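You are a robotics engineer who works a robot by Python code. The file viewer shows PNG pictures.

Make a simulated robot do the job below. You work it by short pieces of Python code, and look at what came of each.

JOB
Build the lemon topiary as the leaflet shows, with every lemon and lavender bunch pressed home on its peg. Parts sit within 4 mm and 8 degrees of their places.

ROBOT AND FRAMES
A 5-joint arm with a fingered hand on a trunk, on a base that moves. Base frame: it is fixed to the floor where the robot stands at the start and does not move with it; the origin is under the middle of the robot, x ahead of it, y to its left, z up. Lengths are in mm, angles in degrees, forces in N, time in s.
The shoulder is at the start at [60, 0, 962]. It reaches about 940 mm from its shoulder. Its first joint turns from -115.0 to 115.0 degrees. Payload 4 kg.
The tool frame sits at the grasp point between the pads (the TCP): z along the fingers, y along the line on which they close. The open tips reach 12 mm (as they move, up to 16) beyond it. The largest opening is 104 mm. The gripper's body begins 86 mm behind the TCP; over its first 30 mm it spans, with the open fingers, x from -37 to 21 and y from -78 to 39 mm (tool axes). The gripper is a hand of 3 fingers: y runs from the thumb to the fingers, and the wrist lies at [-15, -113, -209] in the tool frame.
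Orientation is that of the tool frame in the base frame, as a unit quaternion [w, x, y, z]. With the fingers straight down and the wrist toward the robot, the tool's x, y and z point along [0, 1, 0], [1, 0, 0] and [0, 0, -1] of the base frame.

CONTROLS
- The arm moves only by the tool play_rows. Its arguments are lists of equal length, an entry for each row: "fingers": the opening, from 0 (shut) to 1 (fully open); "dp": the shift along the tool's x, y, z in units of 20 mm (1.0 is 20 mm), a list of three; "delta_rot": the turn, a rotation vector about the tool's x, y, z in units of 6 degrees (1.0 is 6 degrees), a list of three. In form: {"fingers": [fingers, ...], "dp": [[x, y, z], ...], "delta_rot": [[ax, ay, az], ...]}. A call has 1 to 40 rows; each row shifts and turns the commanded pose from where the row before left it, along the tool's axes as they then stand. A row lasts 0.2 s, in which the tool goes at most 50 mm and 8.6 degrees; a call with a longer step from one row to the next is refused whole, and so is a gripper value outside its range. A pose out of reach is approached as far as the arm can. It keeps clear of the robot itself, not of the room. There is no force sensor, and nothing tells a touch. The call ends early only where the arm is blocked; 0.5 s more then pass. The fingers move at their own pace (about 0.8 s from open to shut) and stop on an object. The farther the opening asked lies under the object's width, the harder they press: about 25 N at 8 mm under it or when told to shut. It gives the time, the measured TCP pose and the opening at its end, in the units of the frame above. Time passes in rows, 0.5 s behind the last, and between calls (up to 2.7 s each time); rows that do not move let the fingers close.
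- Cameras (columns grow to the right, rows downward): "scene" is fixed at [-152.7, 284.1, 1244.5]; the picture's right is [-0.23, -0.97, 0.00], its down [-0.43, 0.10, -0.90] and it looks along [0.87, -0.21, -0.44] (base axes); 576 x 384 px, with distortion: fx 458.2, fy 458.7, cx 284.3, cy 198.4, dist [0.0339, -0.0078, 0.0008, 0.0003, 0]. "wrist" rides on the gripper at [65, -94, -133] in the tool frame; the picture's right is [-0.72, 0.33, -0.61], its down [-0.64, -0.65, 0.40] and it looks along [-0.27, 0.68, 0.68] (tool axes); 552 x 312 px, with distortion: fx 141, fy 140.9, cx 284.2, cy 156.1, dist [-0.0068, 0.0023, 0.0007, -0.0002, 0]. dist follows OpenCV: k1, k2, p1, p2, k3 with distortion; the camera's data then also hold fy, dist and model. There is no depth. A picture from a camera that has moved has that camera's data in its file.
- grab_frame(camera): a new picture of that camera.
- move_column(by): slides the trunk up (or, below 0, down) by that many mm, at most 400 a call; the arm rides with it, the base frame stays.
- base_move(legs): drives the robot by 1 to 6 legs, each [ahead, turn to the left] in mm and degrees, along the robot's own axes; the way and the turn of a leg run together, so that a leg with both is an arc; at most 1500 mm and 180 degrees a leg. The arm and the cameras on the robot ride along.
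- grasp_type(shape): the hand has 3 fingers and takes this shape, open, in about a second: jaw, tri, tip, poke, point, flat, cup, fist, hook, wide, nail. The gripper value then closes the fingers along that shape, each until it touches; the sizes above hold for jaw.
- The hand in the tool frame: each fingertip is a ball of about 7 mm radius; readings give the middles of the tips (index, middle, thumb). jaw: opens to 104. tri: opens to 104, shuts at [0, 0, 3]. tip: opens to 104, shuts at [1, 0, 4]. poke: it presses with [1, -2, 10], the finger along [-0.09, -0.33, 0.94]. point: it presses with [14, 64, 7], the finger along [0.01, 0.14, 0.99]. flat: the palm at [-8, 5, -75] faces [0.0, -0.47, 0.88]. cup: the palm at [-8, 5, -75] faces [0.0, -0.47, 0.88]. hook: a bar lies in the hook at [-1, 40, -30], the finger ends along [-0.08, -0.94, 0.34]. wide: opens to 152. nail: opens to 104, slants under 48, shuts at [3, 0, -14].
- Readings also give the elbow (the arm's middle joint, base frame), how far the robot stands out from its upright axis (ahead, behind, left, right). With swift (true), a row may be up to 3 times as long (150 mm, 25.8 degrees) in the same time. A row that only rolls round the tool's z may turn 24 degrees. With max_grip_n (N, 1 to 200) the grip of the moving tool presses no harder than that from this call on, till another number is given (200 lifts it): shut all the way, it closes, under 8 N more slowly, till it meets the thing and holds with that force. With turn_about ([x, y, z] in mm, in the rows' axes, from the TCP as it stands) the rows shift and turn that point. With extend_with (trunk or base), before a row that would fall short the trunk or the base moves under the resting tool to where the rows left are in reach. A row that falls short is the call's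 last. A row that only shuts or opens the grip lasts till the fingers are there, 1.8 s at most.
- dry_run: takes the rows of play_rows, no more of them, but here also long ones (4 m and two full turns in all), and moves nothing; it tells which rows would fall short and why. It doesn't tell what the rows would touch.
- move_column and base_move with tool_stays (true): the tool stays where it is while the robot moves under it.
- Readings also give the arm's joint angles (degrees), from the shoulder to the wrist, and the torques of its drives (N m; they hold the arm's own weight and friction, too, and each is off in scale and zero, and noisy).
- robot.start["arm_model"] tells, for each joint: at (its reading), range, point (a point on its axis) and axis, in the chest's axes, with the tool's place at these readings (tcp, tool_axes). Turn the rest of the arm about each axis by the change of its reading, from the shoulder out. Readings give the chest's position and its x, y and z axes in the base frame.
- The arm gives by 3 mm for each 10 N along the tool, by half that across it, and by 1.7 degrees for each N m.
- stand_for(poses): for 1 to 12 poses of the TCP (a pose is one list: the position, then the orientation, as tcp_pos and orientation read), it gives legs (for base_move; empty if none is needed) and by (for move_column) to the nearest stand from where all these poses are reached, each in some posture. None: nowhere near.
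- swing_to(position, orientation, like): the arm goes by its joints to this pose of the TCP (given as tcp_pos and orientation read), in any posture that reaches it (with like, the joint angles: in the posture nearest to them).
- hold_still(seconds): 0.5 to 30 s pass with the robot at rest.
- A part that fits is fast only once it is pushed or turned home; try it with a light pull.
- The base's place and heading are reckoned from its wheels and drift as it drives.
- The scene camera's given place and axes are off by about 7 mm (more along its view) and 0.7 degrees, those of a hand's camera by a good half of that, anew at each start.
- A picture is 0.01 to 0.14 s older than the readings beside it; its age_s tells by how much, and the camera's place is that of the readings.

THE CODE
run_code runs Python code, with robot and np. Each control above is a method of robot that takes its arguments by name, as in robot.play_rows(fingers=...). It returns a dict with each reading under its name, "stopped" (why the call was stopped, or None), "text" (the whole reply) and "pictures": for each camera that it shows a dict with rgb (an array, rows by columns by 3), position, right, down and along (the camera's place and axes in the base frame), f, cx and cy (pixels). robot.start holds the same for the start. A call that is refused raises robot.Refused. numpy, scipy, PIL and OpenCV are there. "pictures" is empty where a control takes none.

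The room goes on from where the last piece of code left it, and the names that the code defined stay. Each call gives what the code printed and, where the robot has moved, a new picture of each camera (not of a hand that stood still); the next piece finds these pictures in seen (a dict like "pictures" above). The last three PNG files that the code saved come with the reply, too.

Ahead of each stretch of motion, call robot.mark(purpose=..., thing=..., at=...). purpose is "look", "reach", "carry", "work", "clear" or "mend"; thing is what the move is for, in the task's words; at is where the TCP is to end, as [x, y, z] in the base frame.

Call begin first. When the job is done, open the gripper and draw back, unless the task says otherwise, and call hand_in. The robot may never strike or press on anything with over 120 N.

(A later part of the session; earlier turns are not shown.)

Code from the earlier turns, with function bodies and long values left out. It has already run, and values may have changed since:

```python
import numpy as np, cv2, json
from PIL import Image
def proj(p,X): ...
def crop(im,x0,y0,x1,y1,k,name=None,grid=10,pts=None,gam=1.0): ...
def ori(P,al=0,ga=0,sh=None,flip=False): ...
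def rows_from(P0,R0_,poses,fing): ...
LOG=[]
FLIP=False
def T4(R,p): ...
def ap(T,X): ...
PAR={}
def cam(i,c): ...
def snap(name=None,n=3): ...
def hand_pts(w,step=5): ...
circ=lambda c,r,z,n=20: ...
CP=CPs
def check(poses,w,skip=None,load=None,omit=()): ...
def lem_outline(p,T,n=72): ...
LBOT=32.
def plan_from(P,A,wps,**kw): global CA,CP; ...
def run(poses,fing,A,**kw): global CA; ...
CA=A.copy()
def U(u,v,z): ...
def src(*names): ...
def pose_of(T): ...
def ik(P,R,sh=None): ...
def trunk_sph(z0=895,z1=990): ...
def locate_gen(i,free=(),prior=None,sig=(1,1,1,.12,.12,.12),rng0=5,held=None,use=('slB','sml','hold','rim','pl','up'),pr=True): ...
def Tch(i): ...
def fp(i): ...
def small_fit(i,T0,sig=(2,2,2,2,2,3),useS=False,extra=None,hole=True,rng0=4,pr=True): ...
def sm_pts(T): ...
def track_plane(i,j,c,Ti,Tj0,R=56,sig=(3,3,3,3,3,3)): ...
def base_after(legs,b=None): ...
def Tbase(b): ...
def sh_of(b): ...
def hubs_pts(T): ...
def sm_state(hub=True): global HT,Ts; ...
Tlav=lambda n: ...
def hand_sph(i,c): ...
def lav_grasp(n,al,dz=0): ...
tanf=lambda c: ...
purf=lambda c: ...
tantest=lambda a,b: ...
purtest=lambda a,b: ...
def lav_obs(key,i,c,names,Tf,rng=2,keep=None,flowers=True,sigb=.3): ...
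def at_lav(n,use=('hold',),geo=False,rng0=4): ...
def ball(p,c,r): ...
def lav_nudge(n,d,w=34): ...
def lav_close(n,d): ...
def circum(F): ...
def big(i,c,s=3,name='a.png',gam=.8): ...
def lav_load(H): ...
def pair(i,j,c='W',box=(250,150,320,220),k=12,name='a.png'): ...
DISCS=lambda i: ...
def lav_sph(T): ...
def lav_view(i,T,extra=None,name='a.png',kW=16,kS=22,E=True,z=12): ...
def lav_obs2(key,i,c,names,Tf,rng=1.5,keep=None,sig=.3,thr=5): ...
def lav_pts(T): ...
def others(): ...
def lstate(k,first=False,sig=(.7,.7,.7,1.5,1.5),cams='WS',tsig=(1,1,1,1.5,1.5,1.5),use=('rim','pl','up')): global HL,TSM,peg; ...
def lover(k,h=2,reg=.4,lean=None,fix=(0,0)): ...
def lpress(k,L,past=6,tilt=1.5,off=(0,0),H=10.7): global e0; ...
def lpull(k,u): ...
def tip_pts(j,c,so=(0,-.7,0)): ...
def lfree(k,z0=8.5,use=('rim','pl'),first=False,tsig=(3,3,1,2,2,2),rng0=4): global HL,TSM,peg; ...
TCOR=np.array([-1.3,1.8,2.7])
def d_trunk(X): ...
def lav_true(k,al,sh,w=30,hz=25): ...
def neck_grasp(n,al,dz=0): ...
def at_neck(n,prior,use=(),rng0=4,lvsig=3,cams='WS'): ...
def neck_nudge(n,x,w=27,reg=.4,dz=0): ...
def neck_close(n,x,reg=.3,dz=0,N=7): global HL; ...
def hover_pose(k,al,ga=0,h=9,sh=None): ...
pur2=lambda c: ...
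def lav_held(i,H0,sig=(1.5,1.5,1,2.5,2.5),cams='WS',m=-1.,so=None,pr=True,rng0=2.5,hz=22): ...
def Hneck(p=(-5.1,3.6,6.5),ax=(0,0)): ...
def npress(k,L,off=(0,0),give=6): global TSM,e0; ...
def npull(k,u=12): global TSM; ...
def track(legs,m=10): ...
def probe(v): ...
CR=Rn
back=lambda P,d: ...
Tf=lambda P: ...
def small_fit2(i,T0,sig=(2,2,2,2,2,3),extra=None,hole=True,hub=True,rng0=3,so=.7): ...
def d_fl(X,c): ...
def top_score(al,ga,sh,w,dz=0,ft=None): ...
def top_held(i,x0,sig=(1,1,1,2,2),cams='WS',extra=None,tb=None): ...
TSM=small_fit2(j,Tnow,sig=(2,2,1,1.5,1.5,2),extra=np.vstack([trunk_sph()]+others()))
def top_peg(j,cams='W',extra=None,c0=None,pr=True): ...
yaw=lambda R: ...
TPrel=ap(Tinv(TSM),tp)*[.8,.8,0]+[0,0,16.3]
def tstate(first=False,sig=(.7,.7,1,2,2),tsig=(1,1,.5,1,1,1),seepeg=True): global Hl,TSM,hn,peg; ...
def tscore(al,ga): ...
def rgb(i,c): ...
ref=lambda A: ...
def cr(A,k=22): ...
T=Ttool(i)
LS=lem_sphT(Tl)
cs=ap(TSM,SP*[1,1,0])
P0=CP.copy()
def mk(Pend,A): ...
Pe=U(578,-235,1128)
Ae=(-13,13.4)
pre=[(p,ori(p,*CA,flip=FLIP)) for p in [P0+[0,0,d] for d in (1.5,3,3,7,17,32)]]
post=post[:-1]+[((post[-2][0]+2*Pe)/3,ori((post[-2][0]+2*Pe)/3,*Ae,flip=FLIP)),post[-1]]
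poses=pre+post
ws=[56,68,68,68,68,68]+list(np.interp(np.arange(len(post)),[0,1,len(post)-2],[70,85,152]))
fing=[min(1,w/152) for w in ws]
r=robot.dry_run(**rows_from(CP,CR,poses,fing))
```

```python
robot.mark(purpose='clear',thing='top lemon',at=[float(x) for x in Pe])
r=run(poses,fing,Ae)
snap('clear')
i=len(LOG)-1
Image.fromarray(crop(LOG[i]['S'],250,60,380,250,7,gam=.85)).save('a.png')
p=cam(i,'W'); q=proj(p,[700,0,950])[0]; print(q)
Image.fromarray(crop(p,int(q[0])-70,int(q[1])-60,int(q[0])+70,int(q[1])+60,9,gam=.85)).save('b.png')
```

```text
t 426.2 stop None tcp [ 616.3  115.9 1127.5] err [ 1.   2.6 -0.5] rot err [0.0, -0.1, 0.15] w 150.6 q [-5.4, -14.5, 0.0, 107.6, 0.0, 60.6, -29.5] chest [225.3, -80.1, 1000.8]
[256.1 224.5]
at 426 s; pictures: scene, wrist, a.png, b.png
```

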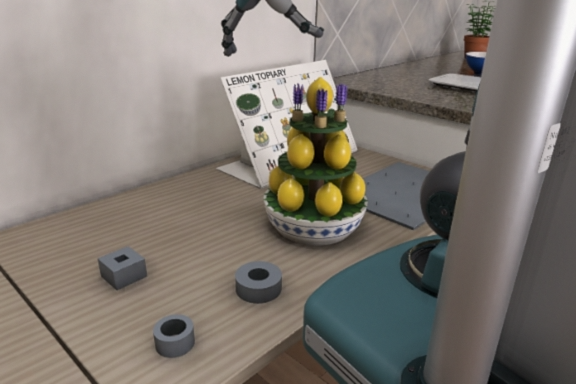

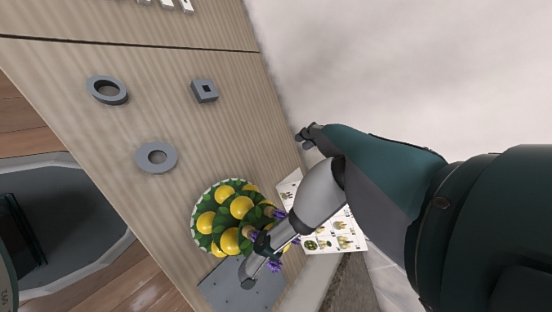

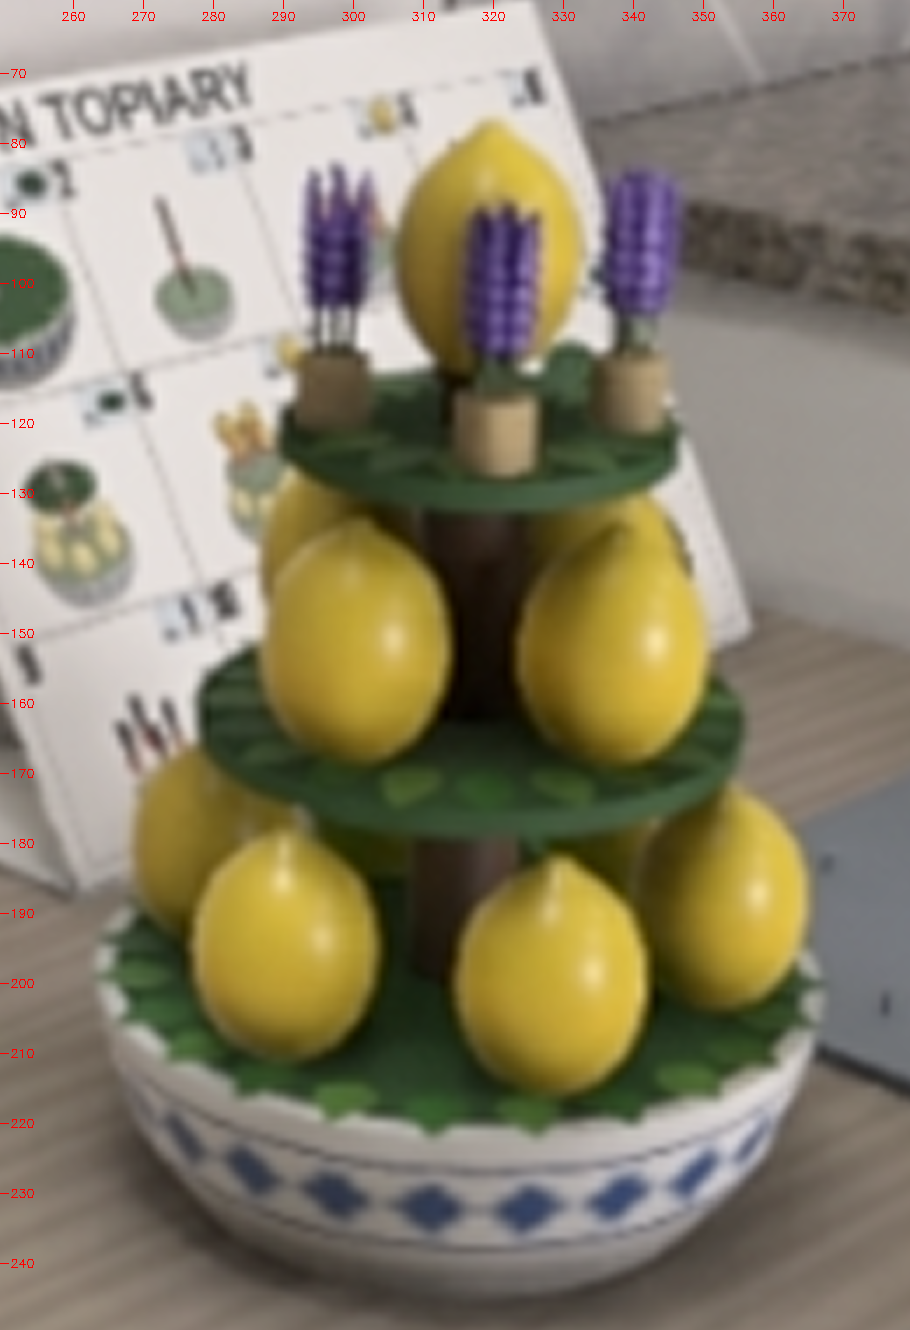

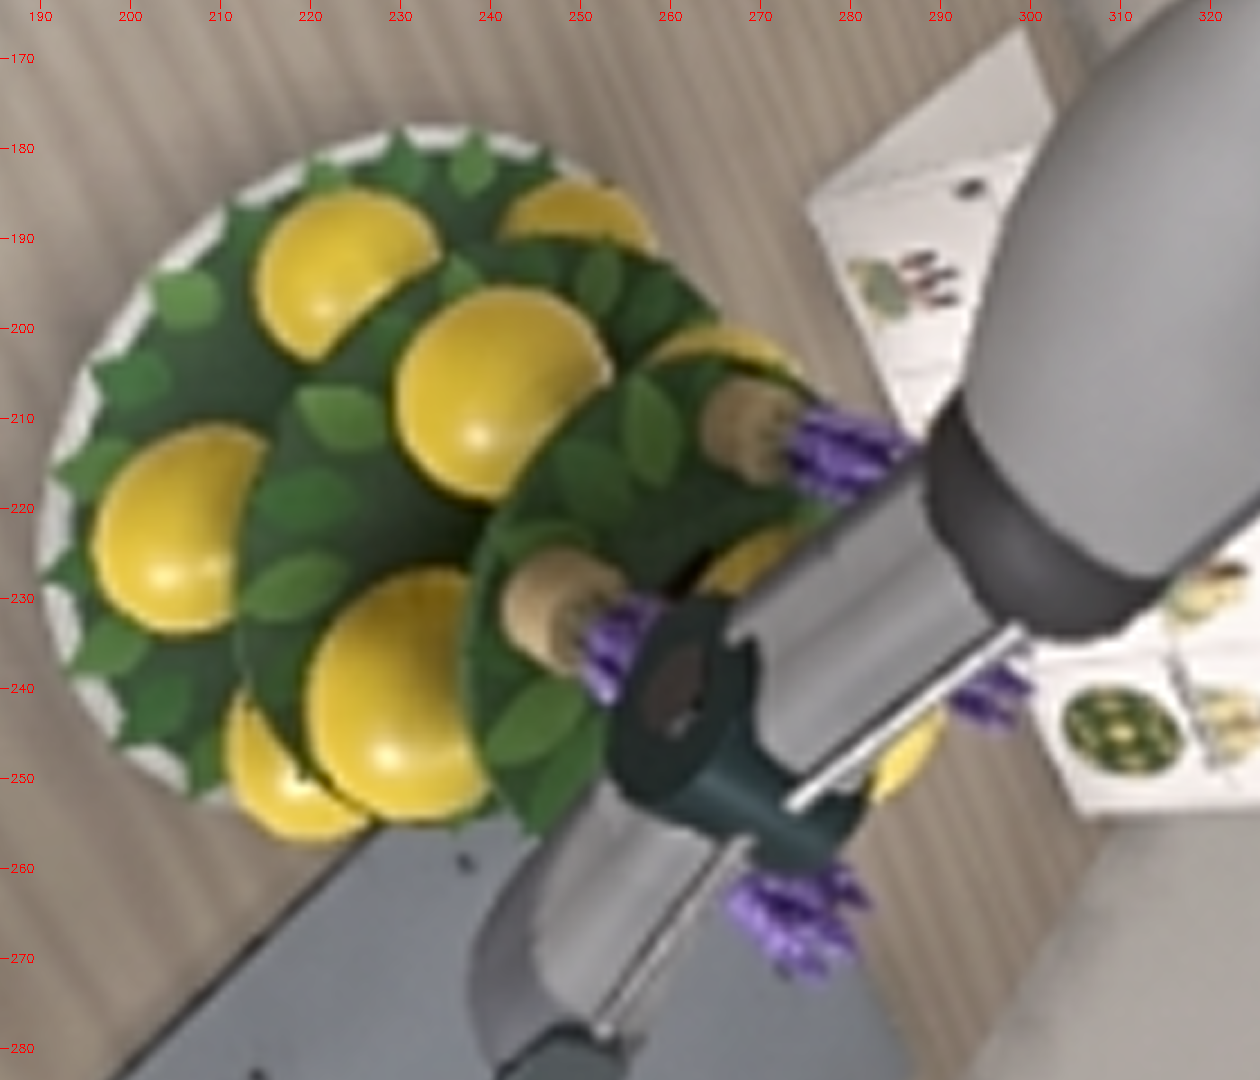

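```python
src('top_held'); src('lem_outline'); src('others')
i=len(LOG)-1
locate_gen(i,prior=PAR['n%d'%(i-1)].copy(),sig=(2.5,2.5,2,.2,.2,.2),use=('rim','pl','up'),held=lambda i:np.vstack([LS]+others()))
TS2=small_fit2(i,TSM,sig=(2,2,1,2,2,2),extra=np.vstack([LS,trunk_sph()]+others())); print(pose_of(TS2))
b=ap(TS2,TPrel); Tn=T4(np.eye(3),b+[0,0,LBOT]); print('nominal top lemon',Tn[:3,3])
o=[]
p=cam(i,'S'); q=proj(p,Tn[:3,3])[0]
axis=np.array([b+[0,0,z] for z in np.arange(0,84,6)])
o.append(crop(p,int(q[0])-32,int(q[1])-28,int(q[0])+32,int(q[1])+36,14,pts=np.vstack([lem_outline(p,Tn,70)[0],proj(p,axis),proj(p,ap(TS2,circ([0,0],58,0,48)))]),gam=.8))
p=cam(200,'W'); Tn0=T4(np.eye(3),ap(TSM,TPrel)+[0,0,LBOT-.5]); q=proj(p,Tn0[:3,3])[0]
axis=np.array([ap(TSM,TPrel)+[0,0,z] for z in np.arange(0,84,6)])
o.append(crop(p,int(q[0])-32,int(q[1])-32,int(q[0])+32,int(q[1])+32,14,pts=np.vstack([lem_outline(p,Tn0,70)[0],proj(p,axis)]),gam=.8))
Image.fromarray(np.hstack(o)).save('a.png')
```

```text
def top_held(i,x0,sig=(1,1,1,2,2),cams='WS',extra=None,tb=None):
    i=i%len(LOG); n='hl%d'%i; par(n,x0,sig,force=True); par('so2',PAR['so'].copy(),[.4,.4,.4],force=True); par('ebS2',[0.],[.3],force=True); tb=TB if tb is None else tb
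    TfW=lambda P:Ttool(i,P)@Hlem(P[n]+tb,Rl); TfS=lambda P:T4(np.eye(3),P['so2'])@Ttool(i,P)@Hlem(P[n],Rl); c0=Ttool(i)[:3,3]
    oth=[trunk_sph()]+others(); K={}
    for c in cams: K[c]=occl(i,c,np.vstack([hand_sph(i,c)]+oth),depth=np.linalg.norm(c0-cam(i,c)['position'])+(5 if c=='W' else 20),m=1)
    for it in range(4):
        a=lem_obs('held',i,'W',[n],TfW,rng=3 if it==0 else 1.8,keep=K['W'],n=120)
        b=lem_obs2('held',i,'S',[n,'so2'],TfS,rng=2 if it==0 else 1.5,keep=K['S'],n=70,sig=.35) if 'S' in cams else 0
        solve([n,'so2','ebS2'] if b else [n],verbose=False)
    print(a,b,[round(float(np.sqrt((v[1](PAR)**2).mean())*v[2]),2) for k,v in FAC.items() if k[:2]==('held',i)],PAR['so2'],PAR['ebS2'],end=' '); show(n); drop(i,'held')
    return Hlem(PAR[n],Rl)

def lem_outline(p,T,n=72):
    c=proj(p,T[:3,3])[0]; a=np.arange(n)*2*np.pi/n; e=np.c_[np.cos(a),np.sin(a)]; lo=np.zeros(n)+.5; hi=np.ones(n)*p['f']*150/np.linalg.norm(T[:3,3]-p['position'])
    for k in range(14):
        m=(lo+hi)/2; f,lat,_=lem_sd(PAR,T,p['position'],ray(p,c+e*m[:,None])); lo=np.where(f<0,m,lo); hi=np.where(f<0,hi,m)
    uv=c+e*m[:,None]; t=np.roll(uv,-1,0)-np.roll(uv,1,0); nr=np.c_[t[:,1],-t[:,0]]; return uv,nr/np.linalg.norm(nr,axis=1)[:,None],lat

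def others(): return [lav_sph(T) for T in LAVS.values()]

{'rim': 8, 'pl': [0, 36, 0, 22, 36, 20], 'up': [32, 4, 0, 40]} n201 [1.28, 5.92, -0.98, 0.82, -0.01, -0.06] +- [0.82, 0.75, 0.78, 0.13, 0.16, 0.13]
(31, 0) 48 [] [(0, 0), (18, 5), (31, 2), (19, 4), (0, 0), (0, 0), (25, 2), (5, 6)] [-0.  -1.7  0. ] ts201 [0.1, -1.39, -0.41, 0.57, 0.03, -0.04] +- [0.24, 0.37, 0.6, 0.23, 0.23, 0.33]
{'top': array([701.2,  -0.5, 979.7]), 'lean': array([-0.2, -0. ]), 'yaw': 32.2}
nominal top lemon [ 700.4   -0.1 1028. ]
at 426 s; pictures: a.png
```

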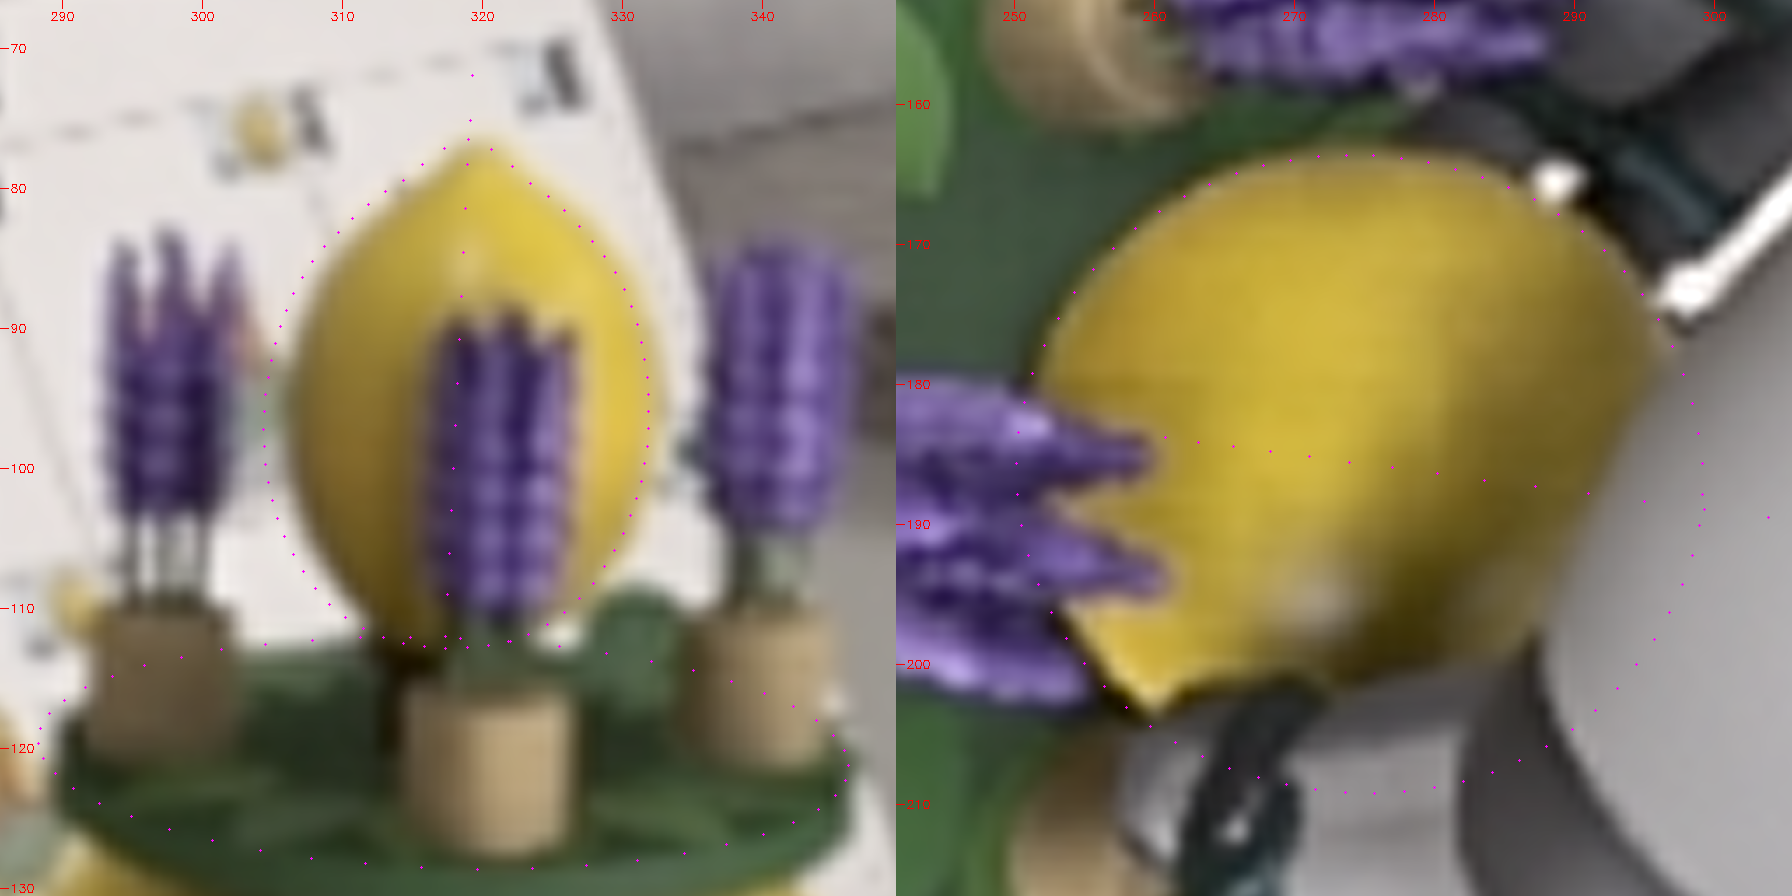

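Request:
hand_in()

```text
Handed in.
```

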